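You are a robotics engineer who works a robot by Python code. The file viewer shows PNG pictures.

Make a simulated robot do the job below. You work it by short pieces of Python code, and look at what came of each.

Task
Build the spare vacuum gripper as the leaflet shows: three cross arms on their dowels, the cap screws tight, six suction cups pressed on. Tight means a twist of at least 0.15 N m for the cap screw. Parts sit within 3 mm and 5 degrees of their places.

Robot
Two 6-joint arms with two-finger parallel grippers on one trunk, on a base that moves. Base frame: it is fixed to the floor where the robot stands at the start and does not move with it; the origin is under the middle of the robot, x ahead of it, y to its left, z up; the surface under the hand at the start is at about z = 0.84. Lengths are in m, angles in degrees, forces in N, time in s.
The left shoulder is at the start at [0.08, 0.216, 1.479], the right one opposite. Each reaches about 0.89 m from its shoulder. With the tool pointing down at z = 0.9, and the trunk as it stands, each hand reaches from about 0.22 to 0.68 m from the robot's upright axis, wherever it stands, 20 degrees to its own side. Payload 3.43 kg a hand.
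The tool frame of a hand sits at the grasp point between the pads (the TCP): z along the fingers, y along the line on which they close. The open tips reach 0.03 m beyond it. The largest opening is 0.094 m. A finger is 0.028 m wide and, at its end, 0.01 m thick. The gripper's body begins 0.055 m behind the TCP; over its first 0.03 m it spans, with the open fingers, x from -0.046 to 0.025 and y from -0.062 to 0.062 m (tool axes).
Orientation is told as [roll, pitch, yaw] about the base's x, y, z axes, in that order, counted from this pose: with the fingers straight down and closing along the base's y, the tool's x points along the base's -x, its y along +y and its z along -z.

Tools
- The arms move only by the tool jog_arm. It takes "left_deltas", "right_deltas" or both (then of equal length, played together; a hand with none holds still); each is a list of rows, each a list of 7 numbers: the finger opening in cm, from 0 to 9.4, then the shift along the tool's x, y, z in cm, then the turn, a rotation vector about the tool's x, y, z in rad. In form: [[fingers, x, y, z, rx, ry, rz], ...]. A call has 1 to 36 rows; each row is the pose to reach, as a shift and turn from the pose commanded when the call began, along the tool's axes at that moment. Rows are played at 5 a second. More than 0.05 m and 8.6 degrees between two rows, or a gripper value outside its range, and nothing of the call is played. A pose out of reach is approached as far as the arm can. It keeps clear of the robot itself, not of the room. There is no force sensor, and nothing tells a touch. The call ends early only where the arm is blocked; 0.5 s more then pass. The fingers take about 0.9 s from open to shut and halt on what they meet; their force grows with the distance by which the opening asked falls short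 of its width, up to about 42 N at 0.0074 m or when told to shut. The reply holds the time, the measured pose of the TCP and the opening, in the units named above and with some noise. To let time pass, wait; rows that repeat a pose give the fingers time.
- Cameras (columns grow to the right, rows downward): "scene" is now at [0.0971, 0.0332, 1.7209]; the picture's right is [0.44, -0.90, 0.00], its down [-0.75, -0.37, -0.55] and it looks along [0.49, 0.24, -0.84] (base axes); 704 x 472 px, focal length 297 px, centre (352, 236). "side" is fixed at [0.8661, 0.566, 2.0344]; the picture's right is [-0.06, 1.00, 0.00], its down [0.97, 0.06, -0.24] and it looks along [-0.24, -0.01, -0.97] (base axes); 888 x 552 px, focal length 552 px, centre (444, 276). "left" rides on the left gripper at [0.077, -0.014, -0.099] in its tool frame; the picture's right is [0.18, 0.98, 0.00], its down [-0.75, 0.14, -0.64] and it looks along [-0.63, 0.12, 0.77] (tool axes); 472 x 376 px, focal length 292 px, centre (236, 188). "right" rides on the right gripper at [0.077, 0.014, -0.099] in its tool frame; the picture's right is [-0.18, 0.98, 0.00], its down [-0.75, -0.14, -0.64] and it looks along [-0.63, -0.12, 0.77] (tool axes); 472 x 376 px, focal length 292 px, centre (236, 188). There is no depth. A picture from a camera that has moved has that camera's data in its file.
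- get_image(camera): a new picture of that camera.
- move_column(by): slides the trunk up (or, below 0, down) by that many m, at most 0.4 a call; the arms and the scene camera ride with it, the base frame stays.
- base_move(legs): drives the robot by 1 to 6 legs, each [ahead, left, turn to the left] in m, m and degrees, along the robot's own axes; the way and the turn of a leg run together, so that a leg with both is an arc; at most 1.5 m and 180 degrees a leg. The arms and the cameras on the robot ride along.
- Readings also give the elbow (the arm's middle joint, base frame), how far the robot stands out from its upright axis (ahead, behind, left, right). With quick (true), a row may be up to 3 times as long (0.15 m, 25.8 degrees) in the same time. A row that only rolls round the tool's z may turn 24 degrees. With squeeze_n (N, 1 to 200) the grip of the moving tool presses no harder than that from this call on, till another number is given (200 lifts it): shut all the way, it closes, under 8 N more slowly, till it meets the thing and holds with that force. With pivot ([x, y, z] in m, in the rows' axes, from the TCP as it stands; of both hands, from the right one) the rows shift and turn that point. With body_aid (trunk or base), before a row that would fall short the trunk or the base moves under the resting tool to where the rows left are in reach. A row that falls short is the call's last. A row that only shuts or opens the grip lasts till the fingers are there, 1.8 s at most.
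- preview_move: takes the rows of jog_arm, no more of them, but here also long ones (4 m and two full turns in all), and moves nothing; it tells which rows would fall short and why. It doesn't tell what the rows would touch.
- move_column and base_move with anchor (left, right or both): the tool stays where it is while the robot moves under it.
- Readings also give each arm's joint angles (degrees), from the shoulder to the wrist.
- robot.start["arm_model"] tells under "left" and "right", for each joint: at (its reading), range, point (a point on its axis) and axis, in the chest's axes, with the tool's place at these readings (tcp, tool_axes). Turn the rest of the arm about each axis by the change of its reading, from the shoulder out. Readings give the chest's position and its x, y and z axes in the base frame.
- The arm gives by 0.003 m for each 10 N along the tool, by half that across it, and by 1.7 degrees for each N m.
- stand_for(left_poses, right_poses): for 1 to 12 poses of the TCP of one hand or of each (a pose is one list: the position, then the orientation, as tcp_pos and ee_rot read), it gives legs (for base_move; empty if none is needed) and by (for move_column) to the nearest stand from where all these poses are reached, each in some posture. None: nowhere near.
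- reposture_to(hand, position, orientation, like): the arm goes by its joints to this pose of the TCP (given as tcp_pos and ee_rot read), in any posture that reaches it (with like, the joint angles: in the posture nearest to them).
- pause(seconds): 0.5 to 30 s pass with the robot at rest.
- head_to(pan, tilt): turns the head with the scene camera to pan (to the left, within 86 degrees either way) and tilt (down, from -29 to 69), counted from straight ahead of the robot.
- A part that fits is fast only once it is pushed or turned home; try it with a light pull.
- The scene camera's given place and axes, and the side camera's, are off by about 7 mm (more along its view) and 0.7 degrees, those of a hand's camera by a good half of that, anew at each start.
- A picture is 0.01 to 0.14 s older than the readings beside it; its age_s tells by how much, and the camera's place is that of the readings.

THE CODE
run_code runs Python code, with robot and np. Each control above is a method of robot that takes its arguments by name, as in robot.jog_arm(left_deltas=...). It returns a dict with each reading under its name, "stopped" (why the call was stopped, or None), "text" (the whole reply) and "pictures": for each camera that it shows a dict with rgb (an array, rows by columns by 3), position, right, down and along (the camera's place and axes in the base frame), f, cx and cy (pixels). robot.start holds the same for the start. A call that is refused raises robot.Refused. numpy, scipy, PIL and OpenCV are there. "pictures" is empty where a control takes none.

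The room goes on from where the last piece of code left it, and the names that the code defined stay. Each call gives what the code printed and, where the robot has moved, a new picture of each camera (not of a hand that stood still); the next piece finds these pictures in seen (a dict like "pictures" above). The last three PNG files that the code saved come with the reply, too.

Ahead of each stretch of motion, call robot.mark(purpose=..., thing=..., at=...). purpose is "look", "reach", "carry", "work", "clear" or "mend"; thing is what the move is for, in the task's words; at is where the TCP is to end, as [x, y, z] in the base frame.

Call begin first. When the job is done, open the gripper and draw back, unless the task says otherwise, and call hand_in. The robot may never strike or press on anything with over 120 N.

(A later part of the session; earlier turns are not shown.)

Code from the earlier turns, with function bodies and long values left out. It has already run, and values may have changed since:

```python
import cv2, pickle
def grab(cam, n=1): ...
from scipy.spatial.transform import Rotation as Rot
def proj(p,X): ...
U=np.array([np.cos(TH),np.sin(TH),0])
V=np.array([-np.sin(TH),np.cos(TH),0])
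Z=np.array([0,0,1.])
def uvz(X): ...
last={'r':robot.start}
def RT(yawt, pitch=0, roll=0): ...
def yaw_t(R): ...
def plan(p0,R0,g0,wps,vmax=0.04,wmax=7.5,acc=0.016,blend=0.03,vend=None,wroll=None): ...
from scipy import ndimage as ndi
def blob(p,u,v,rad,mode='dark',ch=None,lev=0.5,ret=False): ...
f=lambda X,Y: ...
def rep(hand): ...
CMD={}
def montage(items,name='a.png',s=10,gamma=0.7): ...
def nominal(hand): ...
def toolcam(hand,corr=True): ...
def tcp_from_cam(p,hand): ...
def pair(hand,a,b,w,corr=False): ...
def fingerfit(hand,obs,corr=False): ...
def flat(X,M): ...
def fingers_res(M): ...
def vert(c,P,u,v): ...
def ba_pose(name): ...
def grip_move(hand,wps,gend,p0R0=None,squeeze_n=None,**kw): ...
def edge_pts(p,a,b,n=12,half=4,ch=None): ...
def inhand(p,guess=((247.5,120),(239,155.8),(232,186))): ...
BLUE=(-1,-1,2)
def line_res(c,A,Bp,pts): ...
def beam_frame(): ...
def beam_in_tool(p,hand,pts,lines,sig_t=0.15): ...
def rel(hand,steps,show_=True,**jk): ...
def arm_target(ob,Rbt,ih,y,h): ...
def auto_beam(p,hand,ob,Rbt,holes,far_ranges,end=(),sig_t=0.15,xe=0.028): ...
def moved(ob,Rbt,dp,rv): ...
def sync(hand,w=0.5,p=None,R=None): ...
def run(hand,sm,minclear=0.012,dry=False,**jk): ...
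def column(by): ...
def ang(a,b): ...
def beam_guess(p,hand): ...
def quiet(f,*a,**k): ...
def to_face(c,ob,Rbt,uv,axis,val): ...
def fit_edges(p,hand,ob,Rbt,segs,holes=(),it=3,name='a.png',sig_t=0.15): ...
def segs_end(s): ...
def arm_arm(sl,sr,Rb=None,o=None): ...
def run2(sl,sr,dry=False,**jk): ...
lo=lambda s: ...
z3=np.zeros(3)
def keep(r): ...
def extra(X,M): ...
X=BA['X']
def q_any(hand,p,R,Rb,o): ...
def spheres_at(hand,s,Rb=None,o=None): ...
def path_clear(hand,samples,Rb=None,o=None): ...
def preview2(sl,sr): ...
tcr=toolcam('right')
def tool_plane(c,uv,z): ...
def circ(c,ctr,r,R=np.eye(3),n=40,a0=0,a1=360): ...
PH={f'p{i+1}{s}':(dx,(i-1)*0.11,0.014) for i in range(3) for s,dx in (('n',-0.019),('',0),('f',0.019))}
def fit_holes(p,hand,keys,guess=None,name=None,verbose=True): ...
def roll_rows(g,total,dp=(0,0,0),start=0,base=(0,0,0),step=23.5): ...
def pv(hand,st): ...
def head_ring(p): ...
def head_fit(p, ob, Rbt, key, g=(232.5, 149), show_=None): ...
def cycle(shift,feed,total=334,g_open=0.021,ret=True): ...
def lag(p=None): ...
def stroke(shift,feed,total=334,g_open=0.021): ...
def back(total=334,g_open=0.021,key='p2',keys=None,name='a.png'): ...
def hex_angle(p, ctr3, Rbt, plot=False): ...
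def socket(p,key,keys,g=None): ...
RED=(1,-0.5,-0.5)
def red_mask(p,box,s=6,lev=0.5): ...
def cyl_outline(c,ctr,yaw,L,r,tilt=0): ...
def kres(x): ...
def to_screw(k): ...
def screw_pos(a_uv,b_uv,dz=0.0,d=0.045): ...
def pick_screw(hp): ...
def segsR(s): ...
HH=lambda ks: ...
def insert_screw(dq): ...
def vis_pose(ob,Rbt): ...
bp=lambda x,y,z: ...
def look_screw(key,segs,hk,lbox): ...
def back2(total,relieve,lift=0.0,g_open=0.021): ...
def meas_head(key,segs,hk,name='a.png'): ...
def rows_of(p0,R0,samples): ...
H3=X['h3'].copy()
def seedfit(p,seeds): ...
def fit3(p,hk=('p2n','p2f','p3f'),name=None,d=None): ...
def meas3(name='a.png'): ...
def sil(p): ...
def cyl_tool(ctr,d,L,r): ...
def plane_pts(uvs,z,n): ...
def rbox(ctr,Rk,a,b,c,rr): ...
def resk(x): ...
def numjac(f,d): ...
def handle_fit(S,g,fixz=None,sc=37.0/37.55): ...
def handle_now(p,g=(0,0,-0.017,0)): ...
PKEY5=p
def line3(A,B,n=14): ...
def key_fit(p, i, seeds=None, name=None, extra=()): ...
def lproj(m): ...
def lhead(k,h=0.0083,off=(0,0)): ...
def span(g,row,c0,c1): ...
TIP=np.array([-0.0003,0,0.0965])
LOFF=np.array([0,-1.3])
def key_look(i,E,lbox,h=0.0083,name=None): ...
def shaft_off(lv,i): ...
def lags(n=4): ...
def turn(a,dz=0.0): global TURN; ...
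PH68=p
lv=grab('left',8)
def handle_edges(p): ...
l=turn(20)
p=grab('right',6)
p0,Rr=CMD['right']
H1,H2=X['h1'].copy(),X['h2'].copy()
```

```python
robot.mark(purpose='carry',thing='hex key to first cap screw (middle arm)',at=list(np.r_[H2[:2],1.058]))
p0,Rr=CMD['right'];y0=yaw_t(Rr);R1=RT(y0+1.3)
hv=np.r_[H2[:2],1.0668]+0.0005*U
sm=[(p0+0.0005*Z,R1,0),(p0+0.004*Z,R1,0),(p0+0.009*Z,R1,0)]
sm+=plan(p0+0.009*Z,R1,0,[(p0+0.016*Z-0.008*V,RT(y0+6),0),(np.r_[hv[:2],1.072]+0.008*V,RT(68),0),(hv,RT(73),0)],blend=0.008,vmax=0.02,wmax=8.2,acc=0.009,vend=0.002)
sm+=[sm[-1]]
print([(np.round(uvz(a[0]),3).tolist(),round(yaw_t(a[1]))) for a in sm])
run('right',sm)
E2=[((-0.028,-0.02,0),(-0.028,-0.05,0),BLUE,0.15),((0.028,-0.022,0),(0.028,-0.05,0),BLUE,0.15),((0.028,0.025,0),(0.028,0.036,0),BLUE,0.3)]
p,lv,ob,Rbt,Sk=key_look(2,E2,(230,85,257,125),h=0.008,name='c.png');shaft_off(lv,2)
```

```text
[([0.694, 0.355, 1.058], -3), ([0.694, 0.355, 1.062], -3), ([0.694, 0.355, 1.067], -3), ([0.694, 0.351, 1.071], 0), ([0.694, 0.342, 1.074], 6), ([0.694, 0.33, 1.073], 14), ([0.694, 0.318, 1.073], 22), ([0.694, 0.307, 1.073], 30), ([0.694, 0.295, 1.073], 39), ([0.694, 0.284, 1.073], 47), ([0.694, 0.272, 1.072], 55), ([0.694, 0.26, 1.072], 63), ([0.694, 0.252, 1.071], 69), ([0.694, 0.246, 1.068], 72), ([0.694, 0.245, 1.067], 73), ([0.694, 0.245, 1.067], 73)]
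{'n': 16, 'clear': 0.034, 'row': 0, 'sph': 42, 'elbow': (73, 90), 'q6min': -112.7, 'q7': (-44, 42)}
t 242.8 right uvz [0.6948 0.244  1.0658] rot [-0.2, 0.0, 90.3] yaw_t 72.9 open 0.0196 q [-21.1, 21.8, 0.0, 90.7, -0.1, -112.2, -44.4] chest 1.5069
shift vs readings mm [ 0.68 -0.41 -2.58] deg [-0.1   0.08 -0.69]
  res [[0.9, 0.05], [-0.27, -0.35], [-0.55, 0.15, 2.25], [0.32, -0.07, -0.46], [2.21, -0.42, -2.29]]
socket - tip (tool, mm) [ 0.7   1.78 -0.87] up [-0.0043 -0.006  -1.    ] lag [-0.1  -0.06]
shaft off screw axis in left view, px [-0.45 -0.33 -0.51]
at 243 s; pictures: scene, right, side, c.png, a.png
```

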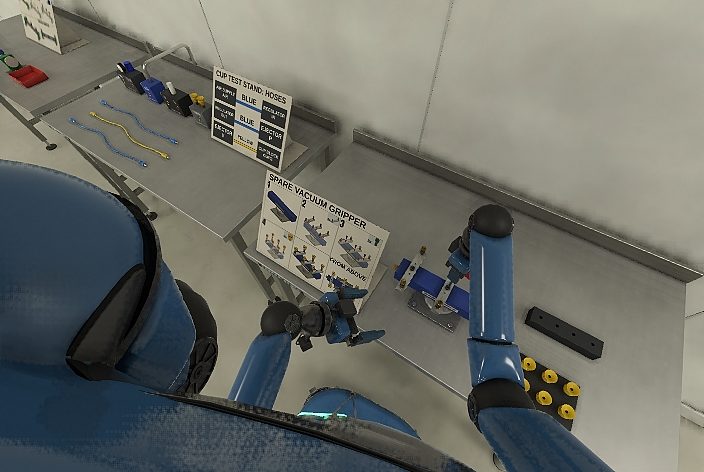

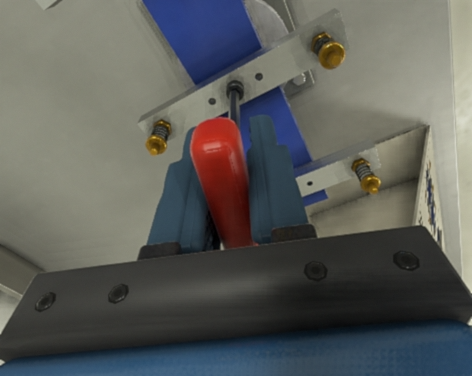

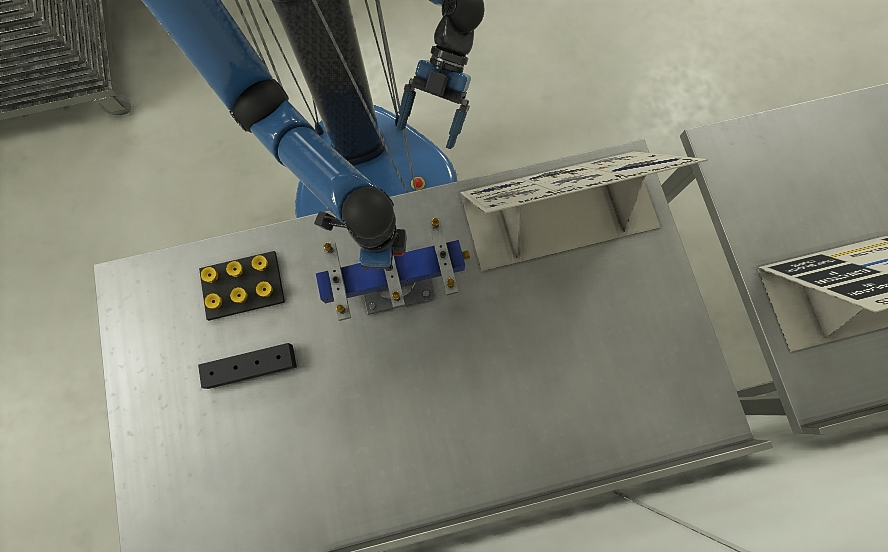

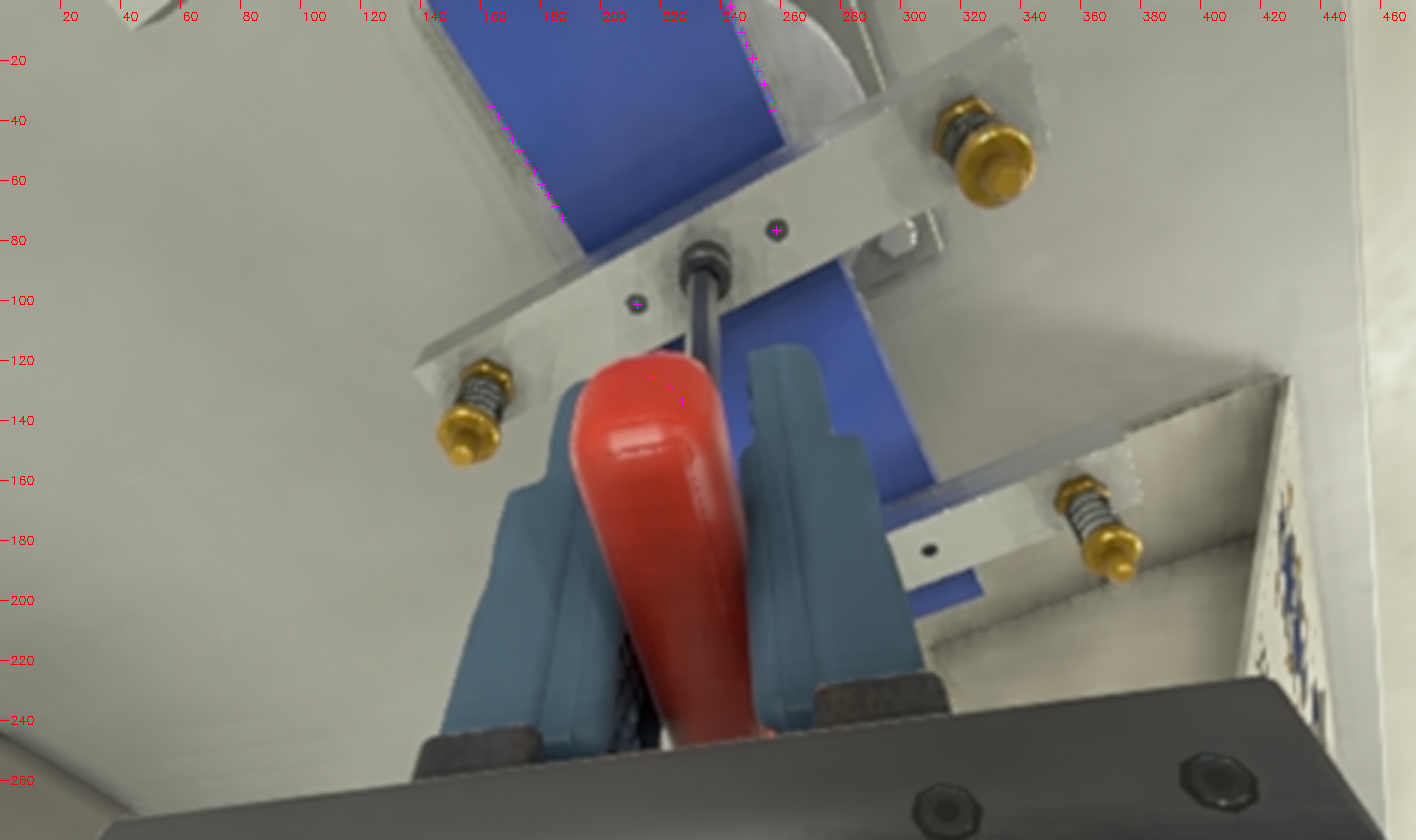

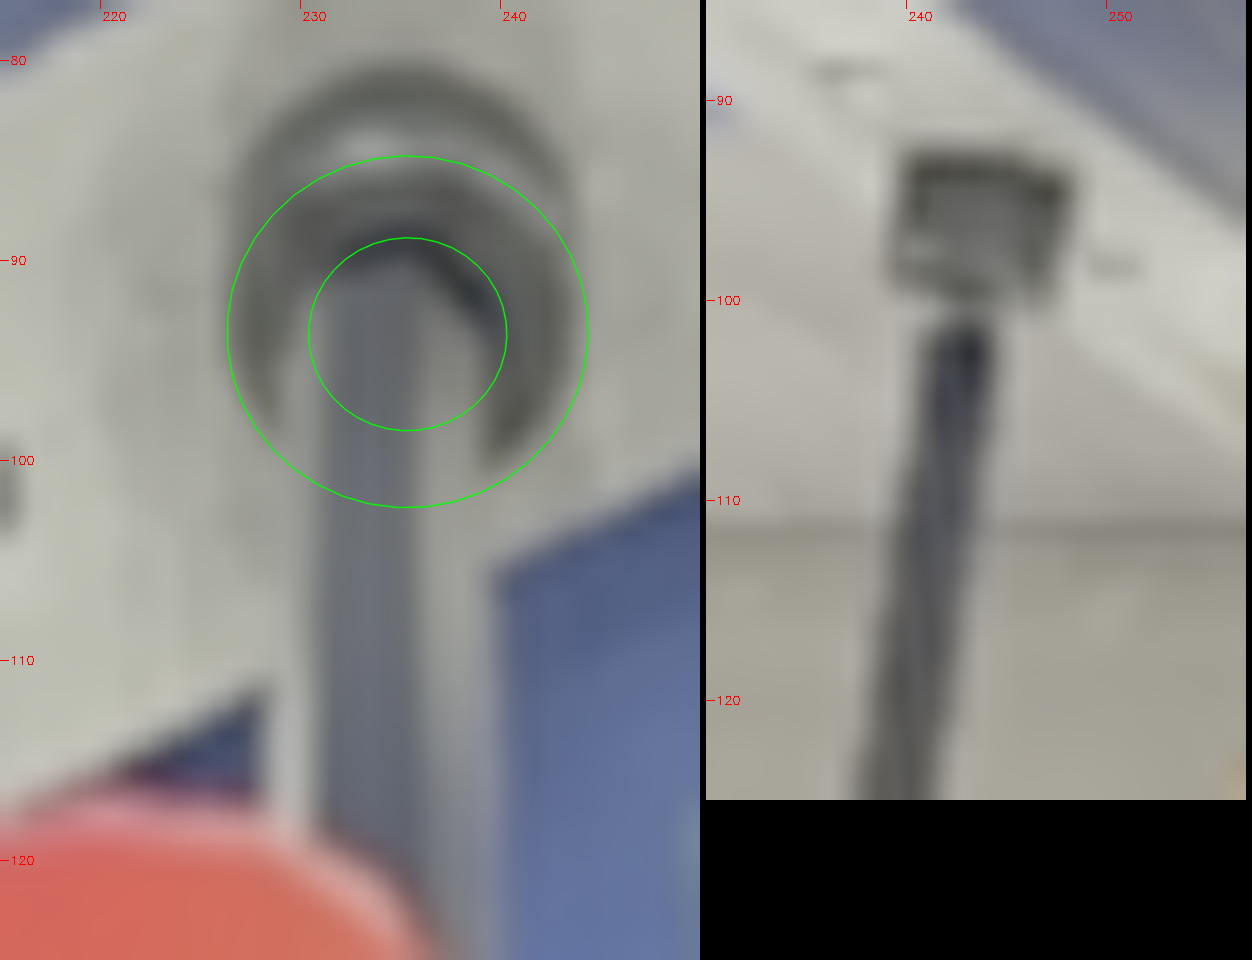

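```python
E2=[((-0.028,-0.02,0),(-0.028,-0.046,0),BLUE,0.15),((0.028,-0.022,0),(0.028,-0.06,0),BLUE,0.15),((-0.028,0.025,0),(-0.028,0.09,0),BLUE,0.2),((-0.026,0.15,0),(-0.008,0.15,0),BLUE,0.25)]
ob,Rbt=key_fit(p,2,name='c.png',extra=E2);Sk=ob+Rbt@(np.array(PH['p2'])+[0,0,0.008]);print(Sk*1e3,proj(tcr,Sk))
gb=p['rgb'].mean(2)
def shaft_y(p):
    g=p['rgb'].mean(2);out=[]
    for r_ in (100,104,108,112):
        v=ndi.zoom(g[r_,224:244],10,order=3,grid_mode=True,mode='nearest');d=np.gradient(v);x=224+(np.arange(200)+0.5)/10
        a=(x>228.5)&(x<232.5);b=(x>233)&(x<237.5)
        out.append((x[a][np.argmin(d[a])]+x[b][np.argmax(d[b])])/2)
    return np.round(out,2)
print('mid face centre now',shaft_y(p))
g=lv['rgb'].mean(2)
for r_ in (94,95,96,97): print('head',span(g,r_,236,252), lproj(np.array(PH['p2'])+[0,0,(r_+0.5+1.3-94.24)/0.76*1e-3]))
for r_ in (103,106,110,115): print('shaft',span(g,r_,237,249), lproj(np.array(PH['p2'])+[0,0,(r_+0.5+1.3-94.24)/0.76*1e-3]))
montage([(p,(215,77,250,125),[circ(tcr,Sk,0.0062),circ(tcr,Sk,0.0034),circ(tcr,TIP+[0,0.0006,0],0.0032)])],'a.png',s=20,gamma=0.5)
```

```text
shift vs readings mm [ 0.5  -0.28 -1.51] deg [-0.49  0.17 -0.07]
  res [[0.92, -0.4], [0.23, -0.43], [-0.37, 0.22, 1.9], [0.15, -0.0, -0.04], [-0.66, -0.3, -0.8], [0.31, 0.33, 0.31]]
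[ 0.0786  1.9246 96.7025] [235.6761  93.5557]
mid face centre now [233.45 233.3  233.15 233.35]
head (np.float64(244.07347334267857), np.float64(8.657716438025894)) [244.4152  95.7787]
head (np.float64(243.93465831620406), np.float64(8.741161777693463)) [244.2726  96.7619]
head (np.float64(243.83439171787427), np.float64(8.727286137516128)) [244.13    97.7449]
head (np.float64(243.85618604972524), np.float64(7.828497931220639)) [243.9874  98.7278]
shaft (np.float64(242.64269701548844), np.float64(3.9759250366439884)) [243.1323 104.6215]
shaft (np.float64(242.33664651772062), np.float64(4.0416102883455745)) [242.7051 107.5661]
shaft (np.float64(241.66590944119204), np.float64(4.136080157266748)) [242.1359 111.4897]
shaft (np.float64(240.78064629399046), np.float64(3.664011453811649)) [241.4249 116.3904]
at 243 s; pictures: c.png, a.png
```

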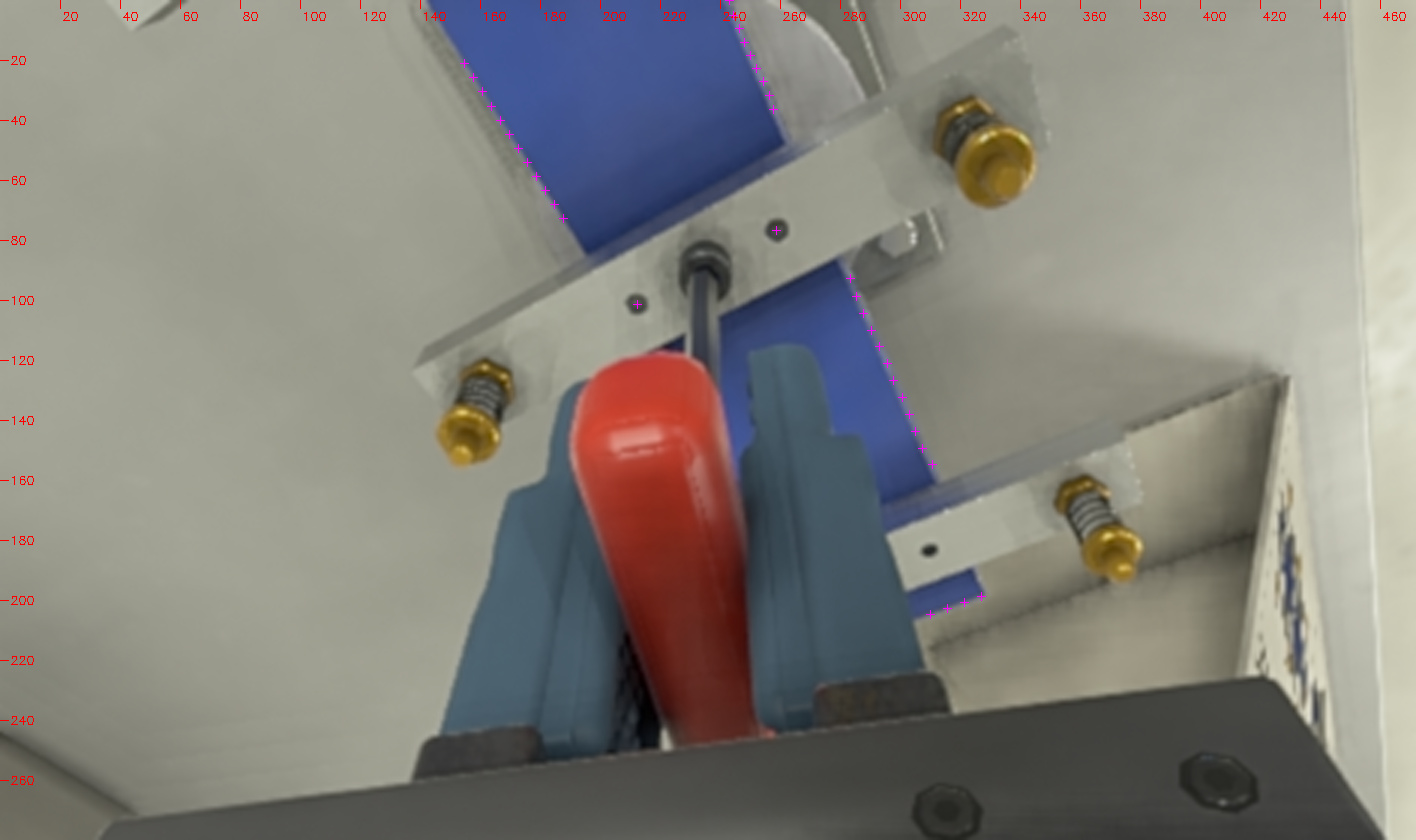

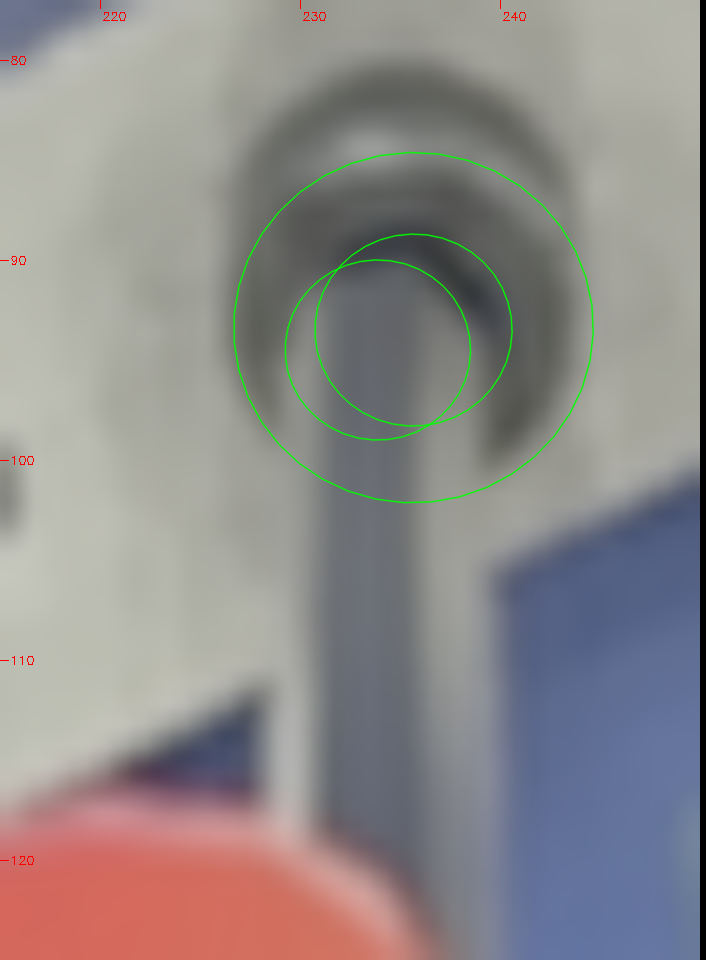

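```python
TIP=np.array([-0.0003,0.0007,0.0963])
def shaft_off(lv,i,hh=0.008):
    g=lv['rgb'].mean(2);m=np.array(PH['p%d'%i]);out=[]
    for z,w in ((0.0025,8),(0.004,8),(0.015,5),(0.018,5),(0.022,5)):
        q=lproj(m+[0,0,z])+LOFF;r_=int(q[1]);q2=lproj(m+[0,0,z+0.001])+LOFF;c=q[0]+(r_+0.5-q[1])*(q2[0]-q[0])/(q2[1]-q[1])
        out.append(span(g,r_,int(c-w),int(c+w+1))[0]-c)
    print('shaft minus head in left view, px %.2f'%(np.mean(out[2:])-np.mean(out[:2])),np.round(out,2))
def hole_rows(p,i):
    g=beam_guess(p,'right');o=[]
    for k in ('p%dn'%i,'p%df'%i):
        b=blob(p,*proj(tcr,g[0]+g[1]@PH[k]),6);b=blob(p,*b,4.5);o.append(blob(p,*b,4.5))
    return np.round(o,2)
h0=hole_rows(p,2);lv0=lv
s=np.array([-0.0002,0.0005,0])
rel('right',[(0,s+[0,0,0.001],z3),(0,s+[0,0,0.0024],z3),(0,s+[0,0,0.004],z3),(0,s+[0,0,0.0052],z3),(0,s+[0,0,0.0052],z3)])
p,lv,ob,Rbt,Sk=key_look(2,E2,(230,85,257,125),h=0.008);shaft_off(lv,2);print(h0,hole_rows(p,2))
def lshift(a,b,box):
    x0,y0,x1,y1=box;A=a['rgb'].mean(2).astype(np.float32);B=b['rgb'].mean(2).astype(np.float32)
    T=cv2.resize(A[y0:y1,x0:x1],None,fx=6,fy=6,interpolation=cv2.INTER_CUBIC);S=cv2.resize(B[y0-14:y1+14,x0-8:x1+8],None,fx=6,fy=6,interpolation=cv2.INTER_CUBIC)
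    m=cv2.matchTemplate(S,T,cv2.TM_CCOEFF_NORMED);i=np.unravel_index(m.argmax(),m.shape);return i[1]/6-8,i[0]/6-14,float(m.max())
print(lshift(lv0,lv,(215,168,250,200)))
montage([(lv0,(200,85,280,215),[(215,168),(250,200)]),(lv,(200,85,280,215))],'b.png',s=6)
```

```text
t 243.9 right uvz [0.6918 0.2445 1.0625] rot [-0.3, -0.1, 90.2] yaw_t 72.8 open 0.0196 q [-21.2, 21.4, 0.0, 90.8, -0.1, -111.7, -44.3] chest 1.5069
shift vs readings mm [ 0.21  0.75 -1.13] deg [-0.43  0.25  0.13]
  res [[0.99, -0.55], [0.35, -0.38], [0.21, 0.21, 1.7], [0.21, 0.04, 0.06], [-0.51, -0.36, -0.87], [0.26, 0.31, 0.31]]
socket - tip (tool, mm) [ 0.22  0.11 -2.52] up [-0.012  -0.007  -0.9999] lag [-0.2  -0.14]
shaft minus head in left view, px -0.47 [-0.42 -0.34 -0.72 -0.95 -0.86]
[[258.99  76.71]
 [212.38 101.38]] [[257.61  78.78]
 [210.68 103.57]]
(np.float64(-0.16666666666666696), np.float64(-2.333333333333334), 0.9951996803283691)
at 244 s; pictures: scene, right, side, a.png, b.png
```

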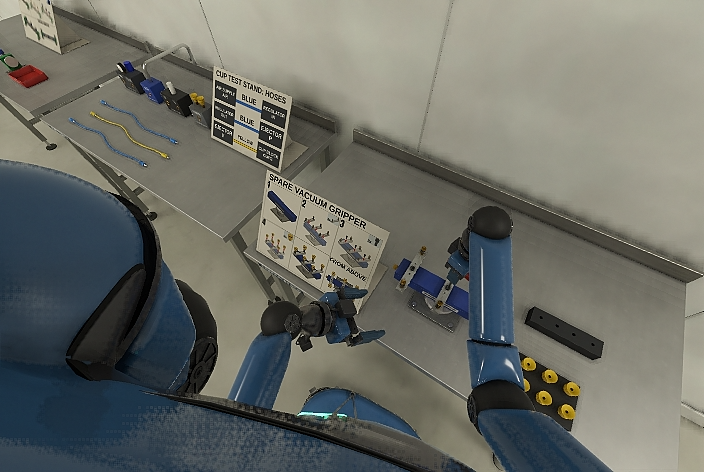

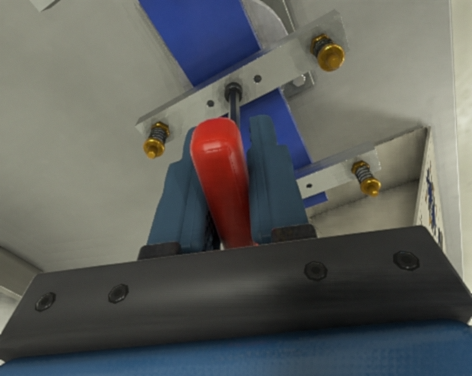

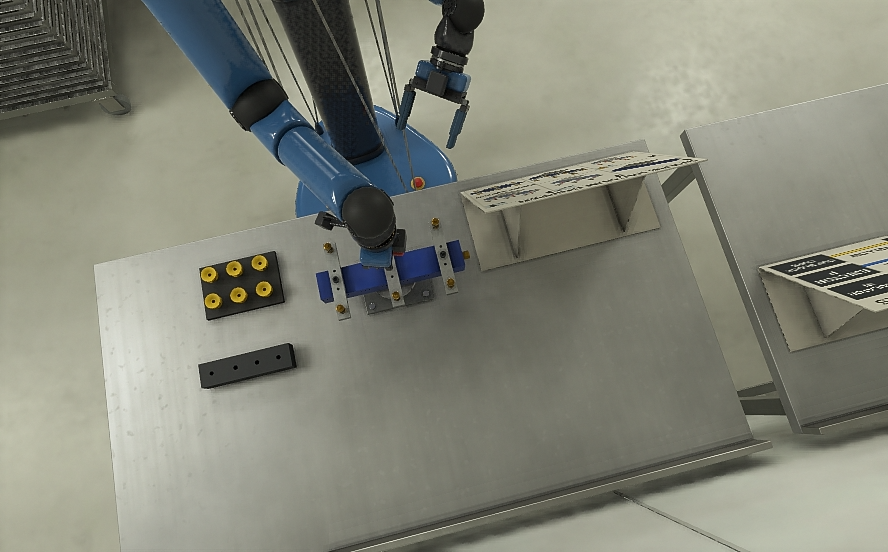

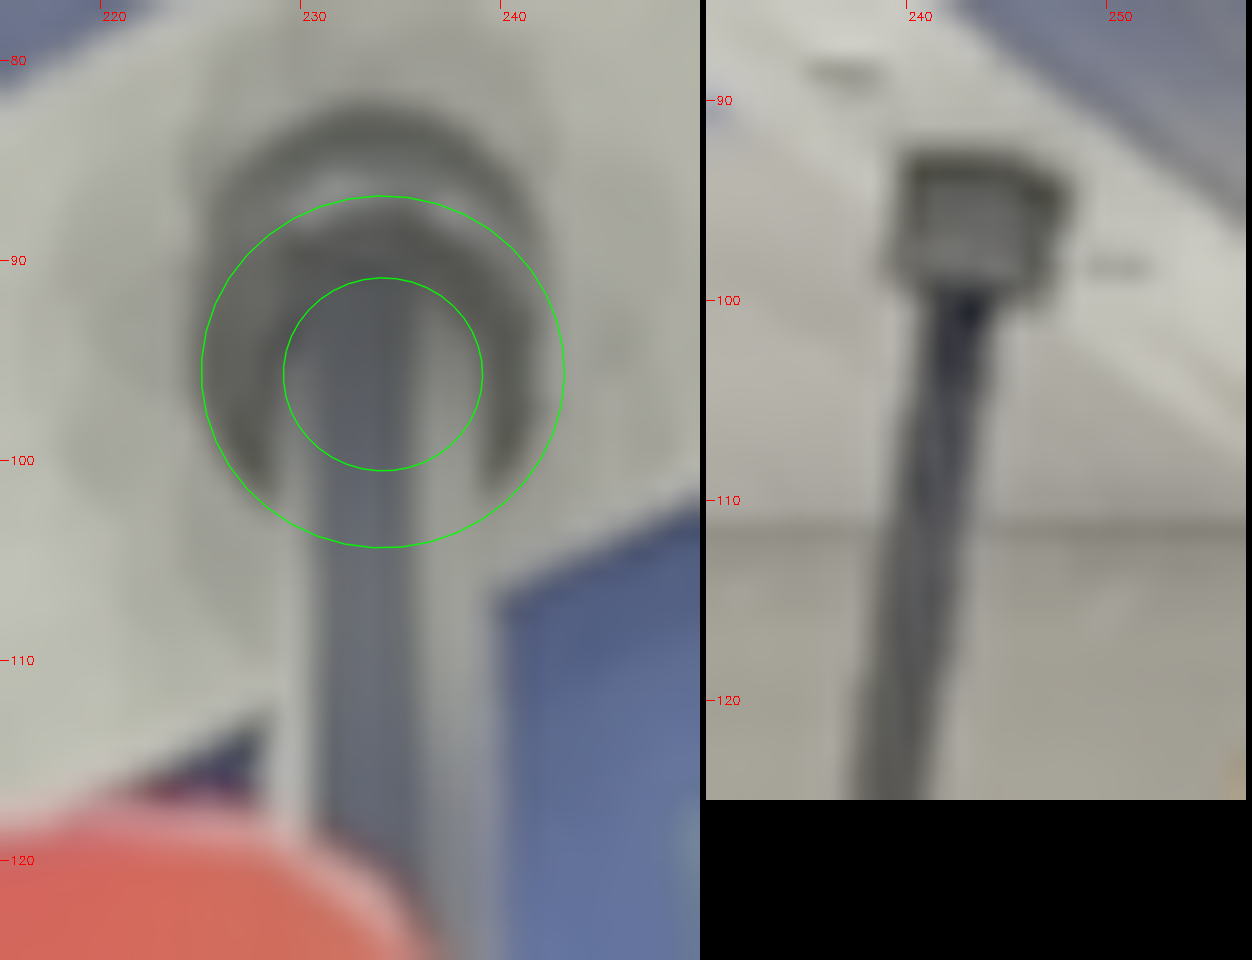

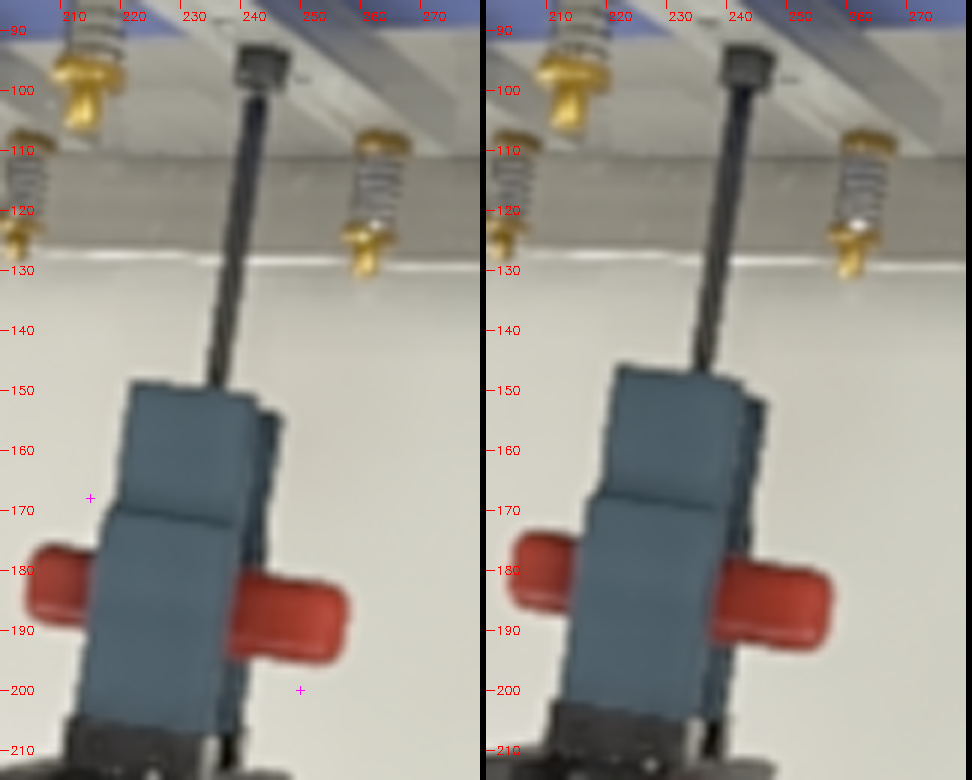

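```python
robot.mark(purpose='work',thing='first cap screw (middle arm)',at=list(np.r_[H2[:2],1.058]))
s=np.array([-0.0005,-0.0004,0]);rz=lambda a:np.array([0,0,np.radians(a)])
rel('right',[(0,s,z3),(0,s,rz(2)),(0,s,rz(5)),(0,s,rz(5))])
lv1=lv
p,lv,ob,Rbt,Sk=key_look(2,E2,(230,85,257,125),h=0.008);shaft_off(lv,2)
def redrow(lv,box):
    c=red_mask(lv,box);return c[:,1].min(),c[:,1].max()
def tiprow(lv,c0,c1,r0=135,r1=160):
    g=lv['rgb'].mean(2)[r0:r1,c0:c1].mean(1);w=np.clip((g-g[-3:].mean())/(g[:3].mean()-g[-3:].mean()),0,1);return r0+w.sum()
print([round(tiprow(x,226,232),2) for x in (lv0,lv1,lv)])
montage([(lv1,(200,85,280,215)),(lv,(200,85,280,215))],'b.png',s=6)
```

```text
t 244.8 right uvz [0.6933 0.2441 1.0614] rot [0.1, 0.0, 85.4] yaw_t 68.0 open 0.0196 q [-21.2, 21.8, 0.0, 89.9, -0.1, -111.7, -39.4] chest 1.5069
shift vs readings mm [-1.68  0.43 -0.74] deg [-0.27  0.35  0.54]
  res [[0.78, -0.73], [0.68, -0.42], [-0.68, 0.11, 1.88], [-0.07, 0.14, 0.39], [-0.75, -0.5, -1.22], [0.17, 0.24, 0.29]]
socket - tip (tool, mm) [ 0.31  0.33 -2.64] up [-0.0042 -0.0055 -1.    ] lag [0.   0.13]
shaft minus head in left view, px -0.07 [-0.38 -0.36 -0.47 -0.38 -0.48]
[np.float64(148.89), np.float64(146.39), np.float64(145.55)]
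at 245 s; pictures: scene, right, side, a.png, b.png
```

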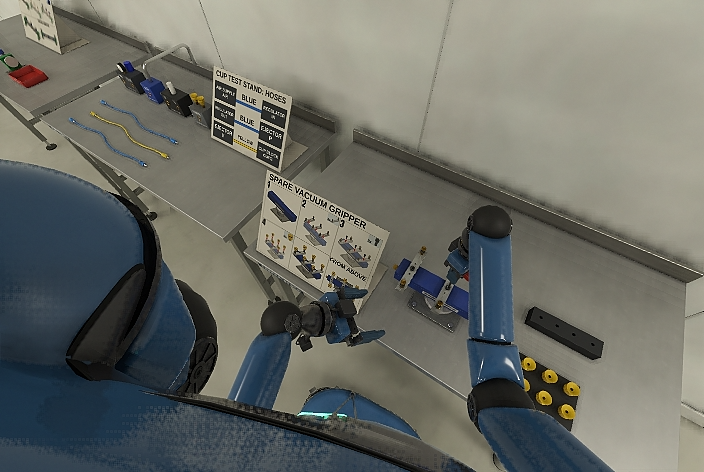

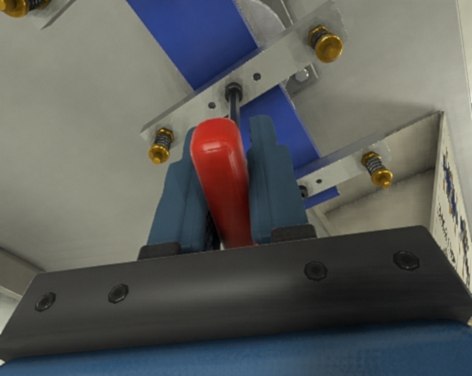

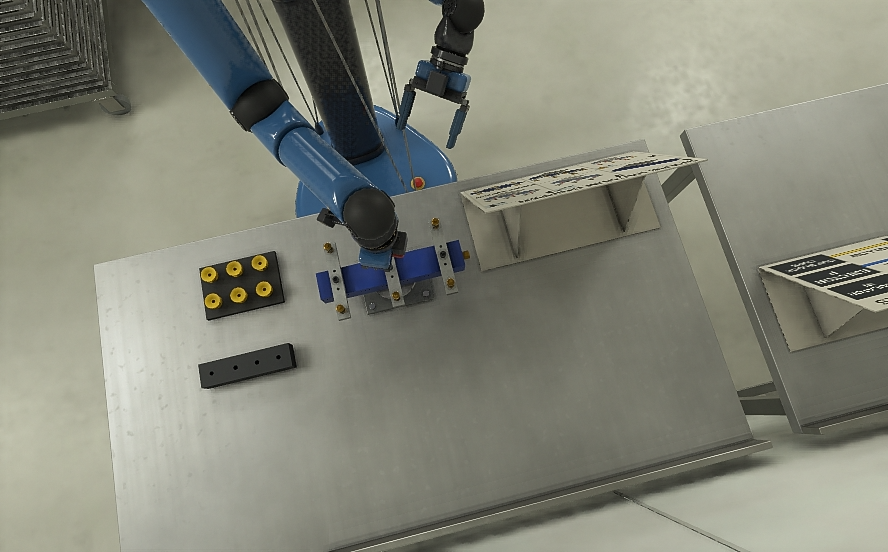

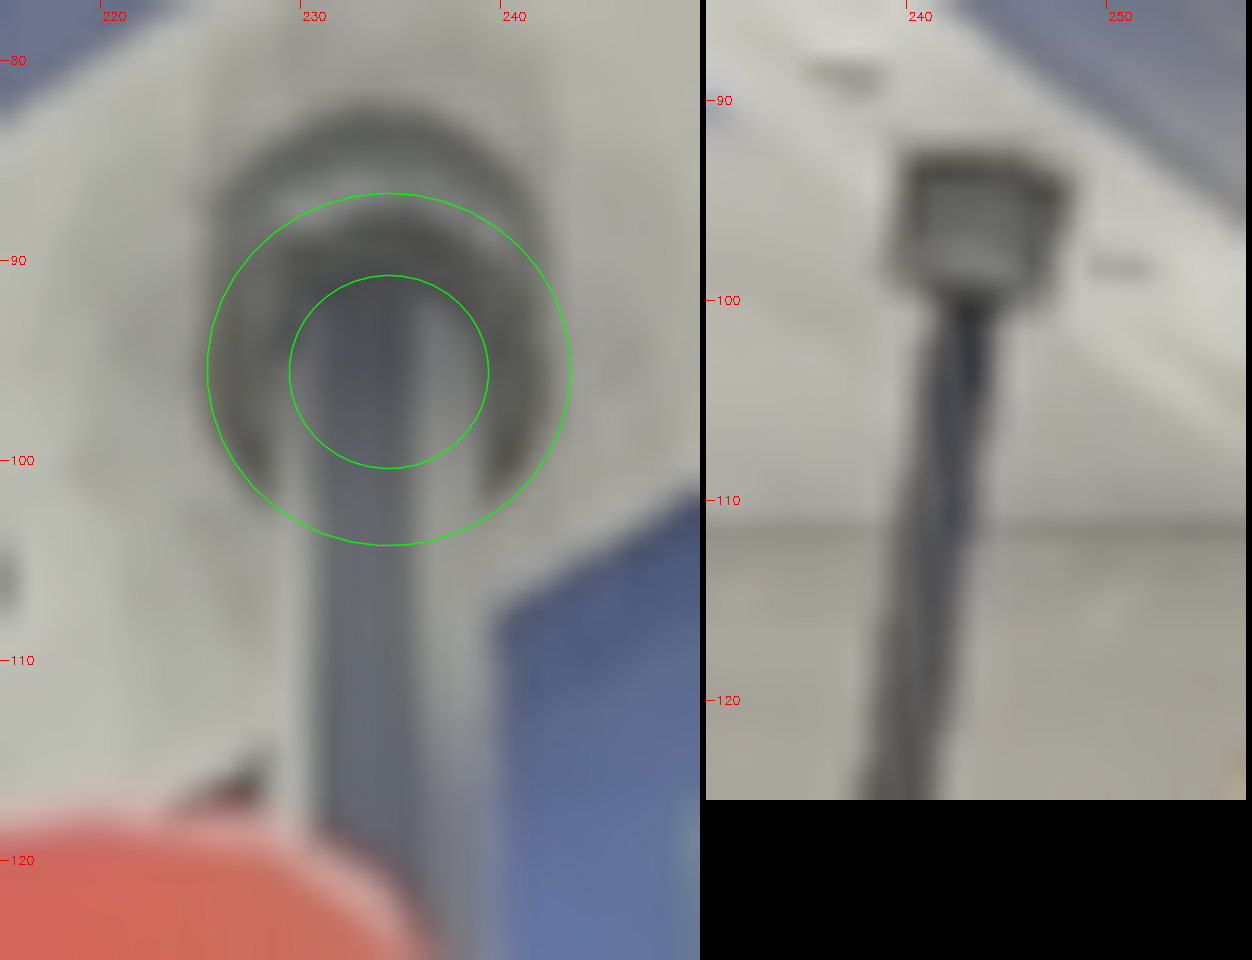

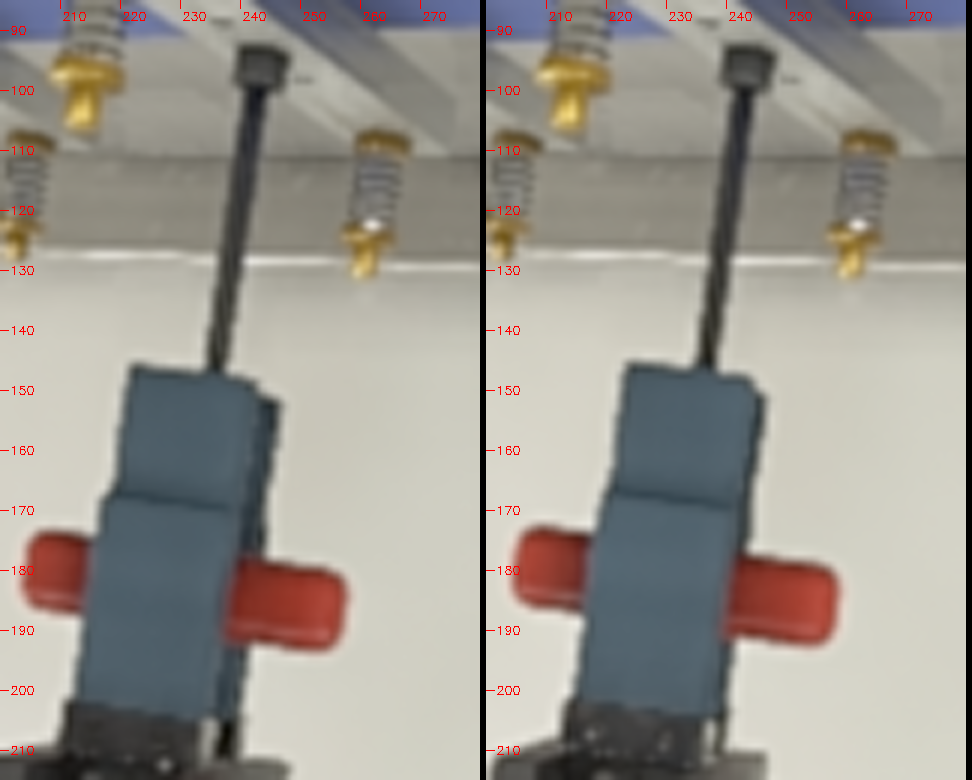

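```python
rel('right',[(0,np.array([0,0,0.0012]),z3),(0,np.array([0,0,0.0024]),z3),(0,np.array([0,0,0.003]),z3),(0,np.array([0,0,0.003]),z3)])
lv2=lv
p,lv,ob,Rbt,Sk=key_look(2,E2,(230,85,257,125),h=0.008);shaft_off(lv,2)
print([round(tiprow(x,226,232),2) for x in (lv0,lv1,lv2,lv)],handle_edges(p))
```

```text
t 245.9 right uvz [0.6937 0.2453 1.0593] rot [-0.3, 0.2, 85.5] yaw_t 68.1 open 0.0196 q [-21.3, 21.6, 0.0, 89.7, -0.3, -111.3, -39.5] chest 1.5069
shift vs readings mm [ 0.26  0.18 -0.05] deg [-0.14  0.35  0.39]
  res [[0.71, -0.56], [0.7, -0.5], [1.5, 0.09, 1.37], [0.06, 0.19, 0.36], [-0.75, -0.42, -1.42], [-0.06, 0.17, 0.28]]
socket - tip (tool, mm) [ 0.14  0.21 -4.81] up [-0.0012 -0.0066 -1.    ] lag [0.1  0.07]
shaft minus head in left view, px -0.04 [-0.33 -0.36 -0.41 -0.33 -0.41]
[np.float64(148.89), np.float64(146.39), np.float64(145.55), np.float64(143.42)] [215.55 215.89 117.79]
at 246 s; pictures: scene, side, a.png
```

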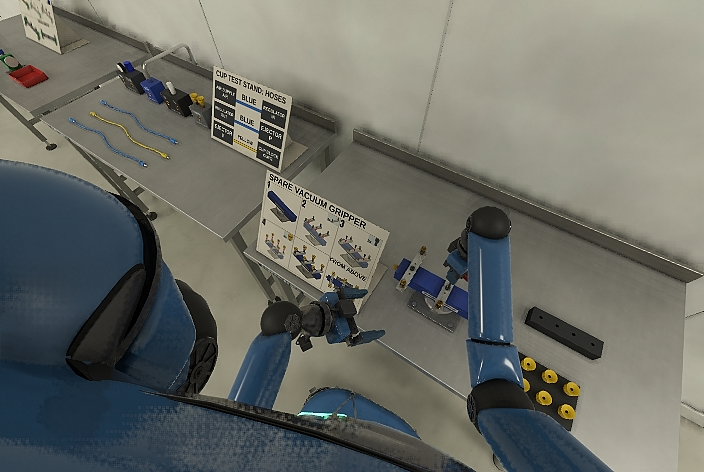

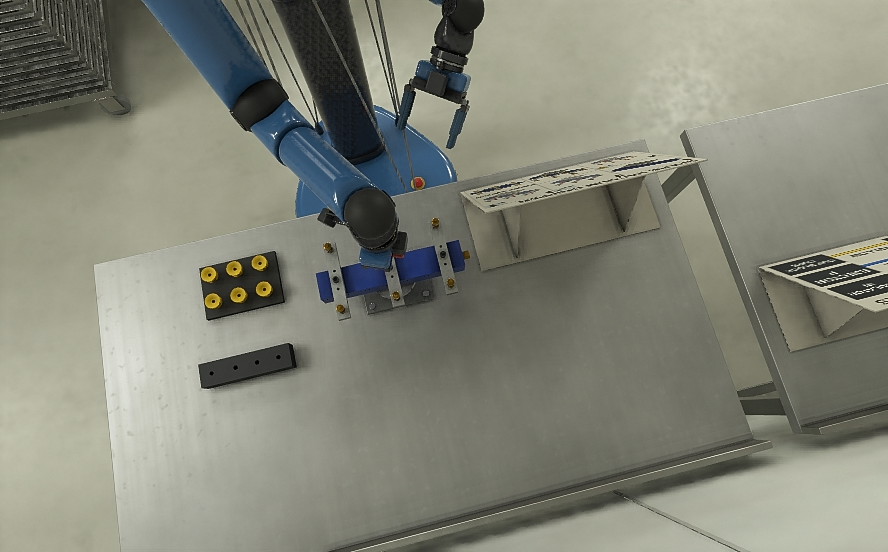

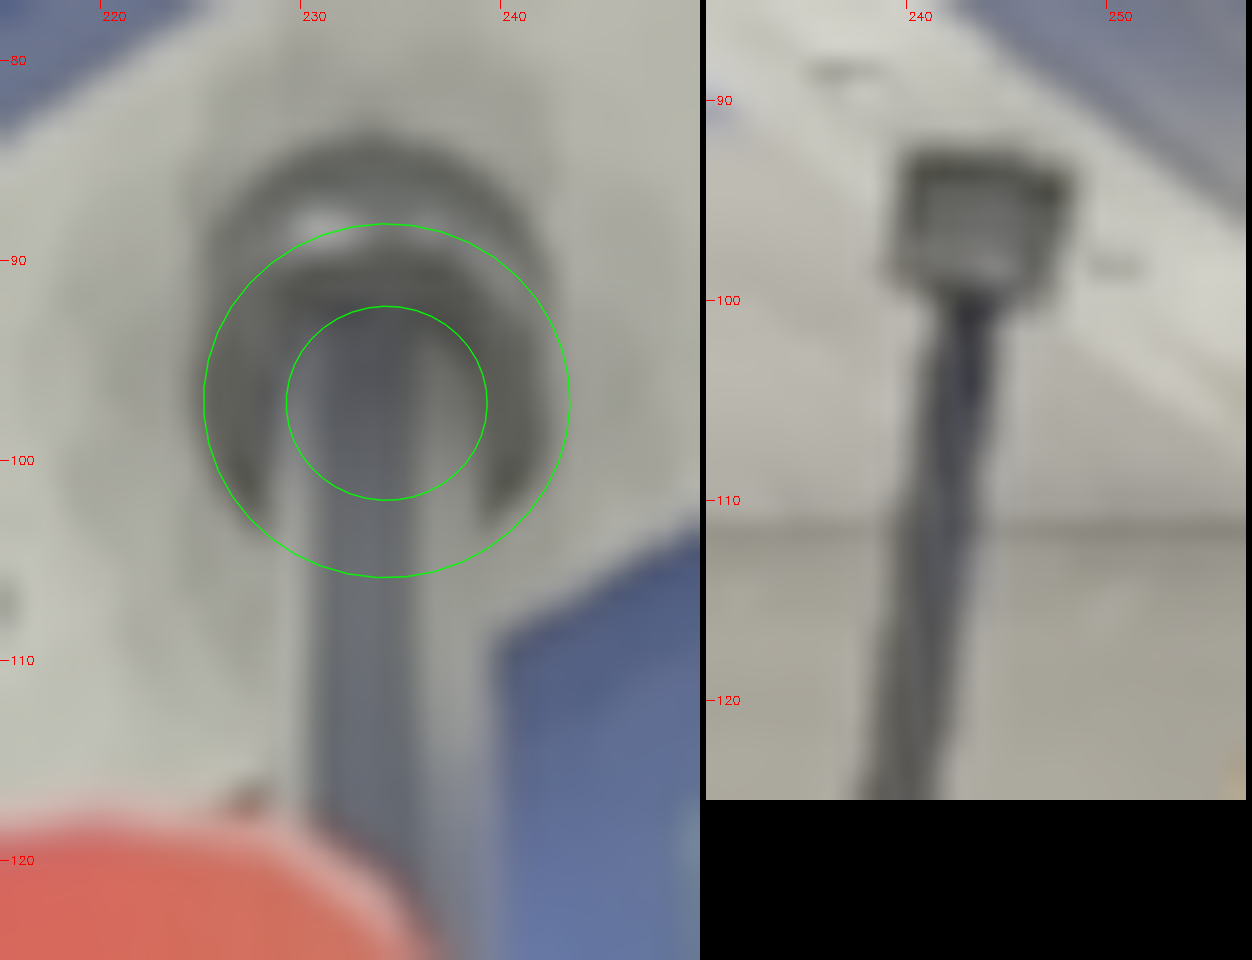

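```python
TURN=0;HIST=[]
l=turn(25,0.0006)
while l<0.75 and TURN<110:
    l=turn(18)
p=grab('right',6);lv=grab('left',8);print(handle_edges(p),yaw_t(CMD['right'][1]))
montage([(p,(180,77,290,200)),(lv,(215,85,265,170))],'a.png',s=8,gamma=0.6)
```

```text
turned 25 lag 0.73 [0.8  0.69 0.69] open 0.0196 q7 -15.2 t 246.8
turned 43 lag 1.19 [1.2  1.18 1.18] open 0.0196 q7 2.5 t 247.6
[215.37 216.15 118.21] 25.0
at 248 s; pictures: scene, right, side, a.png
```

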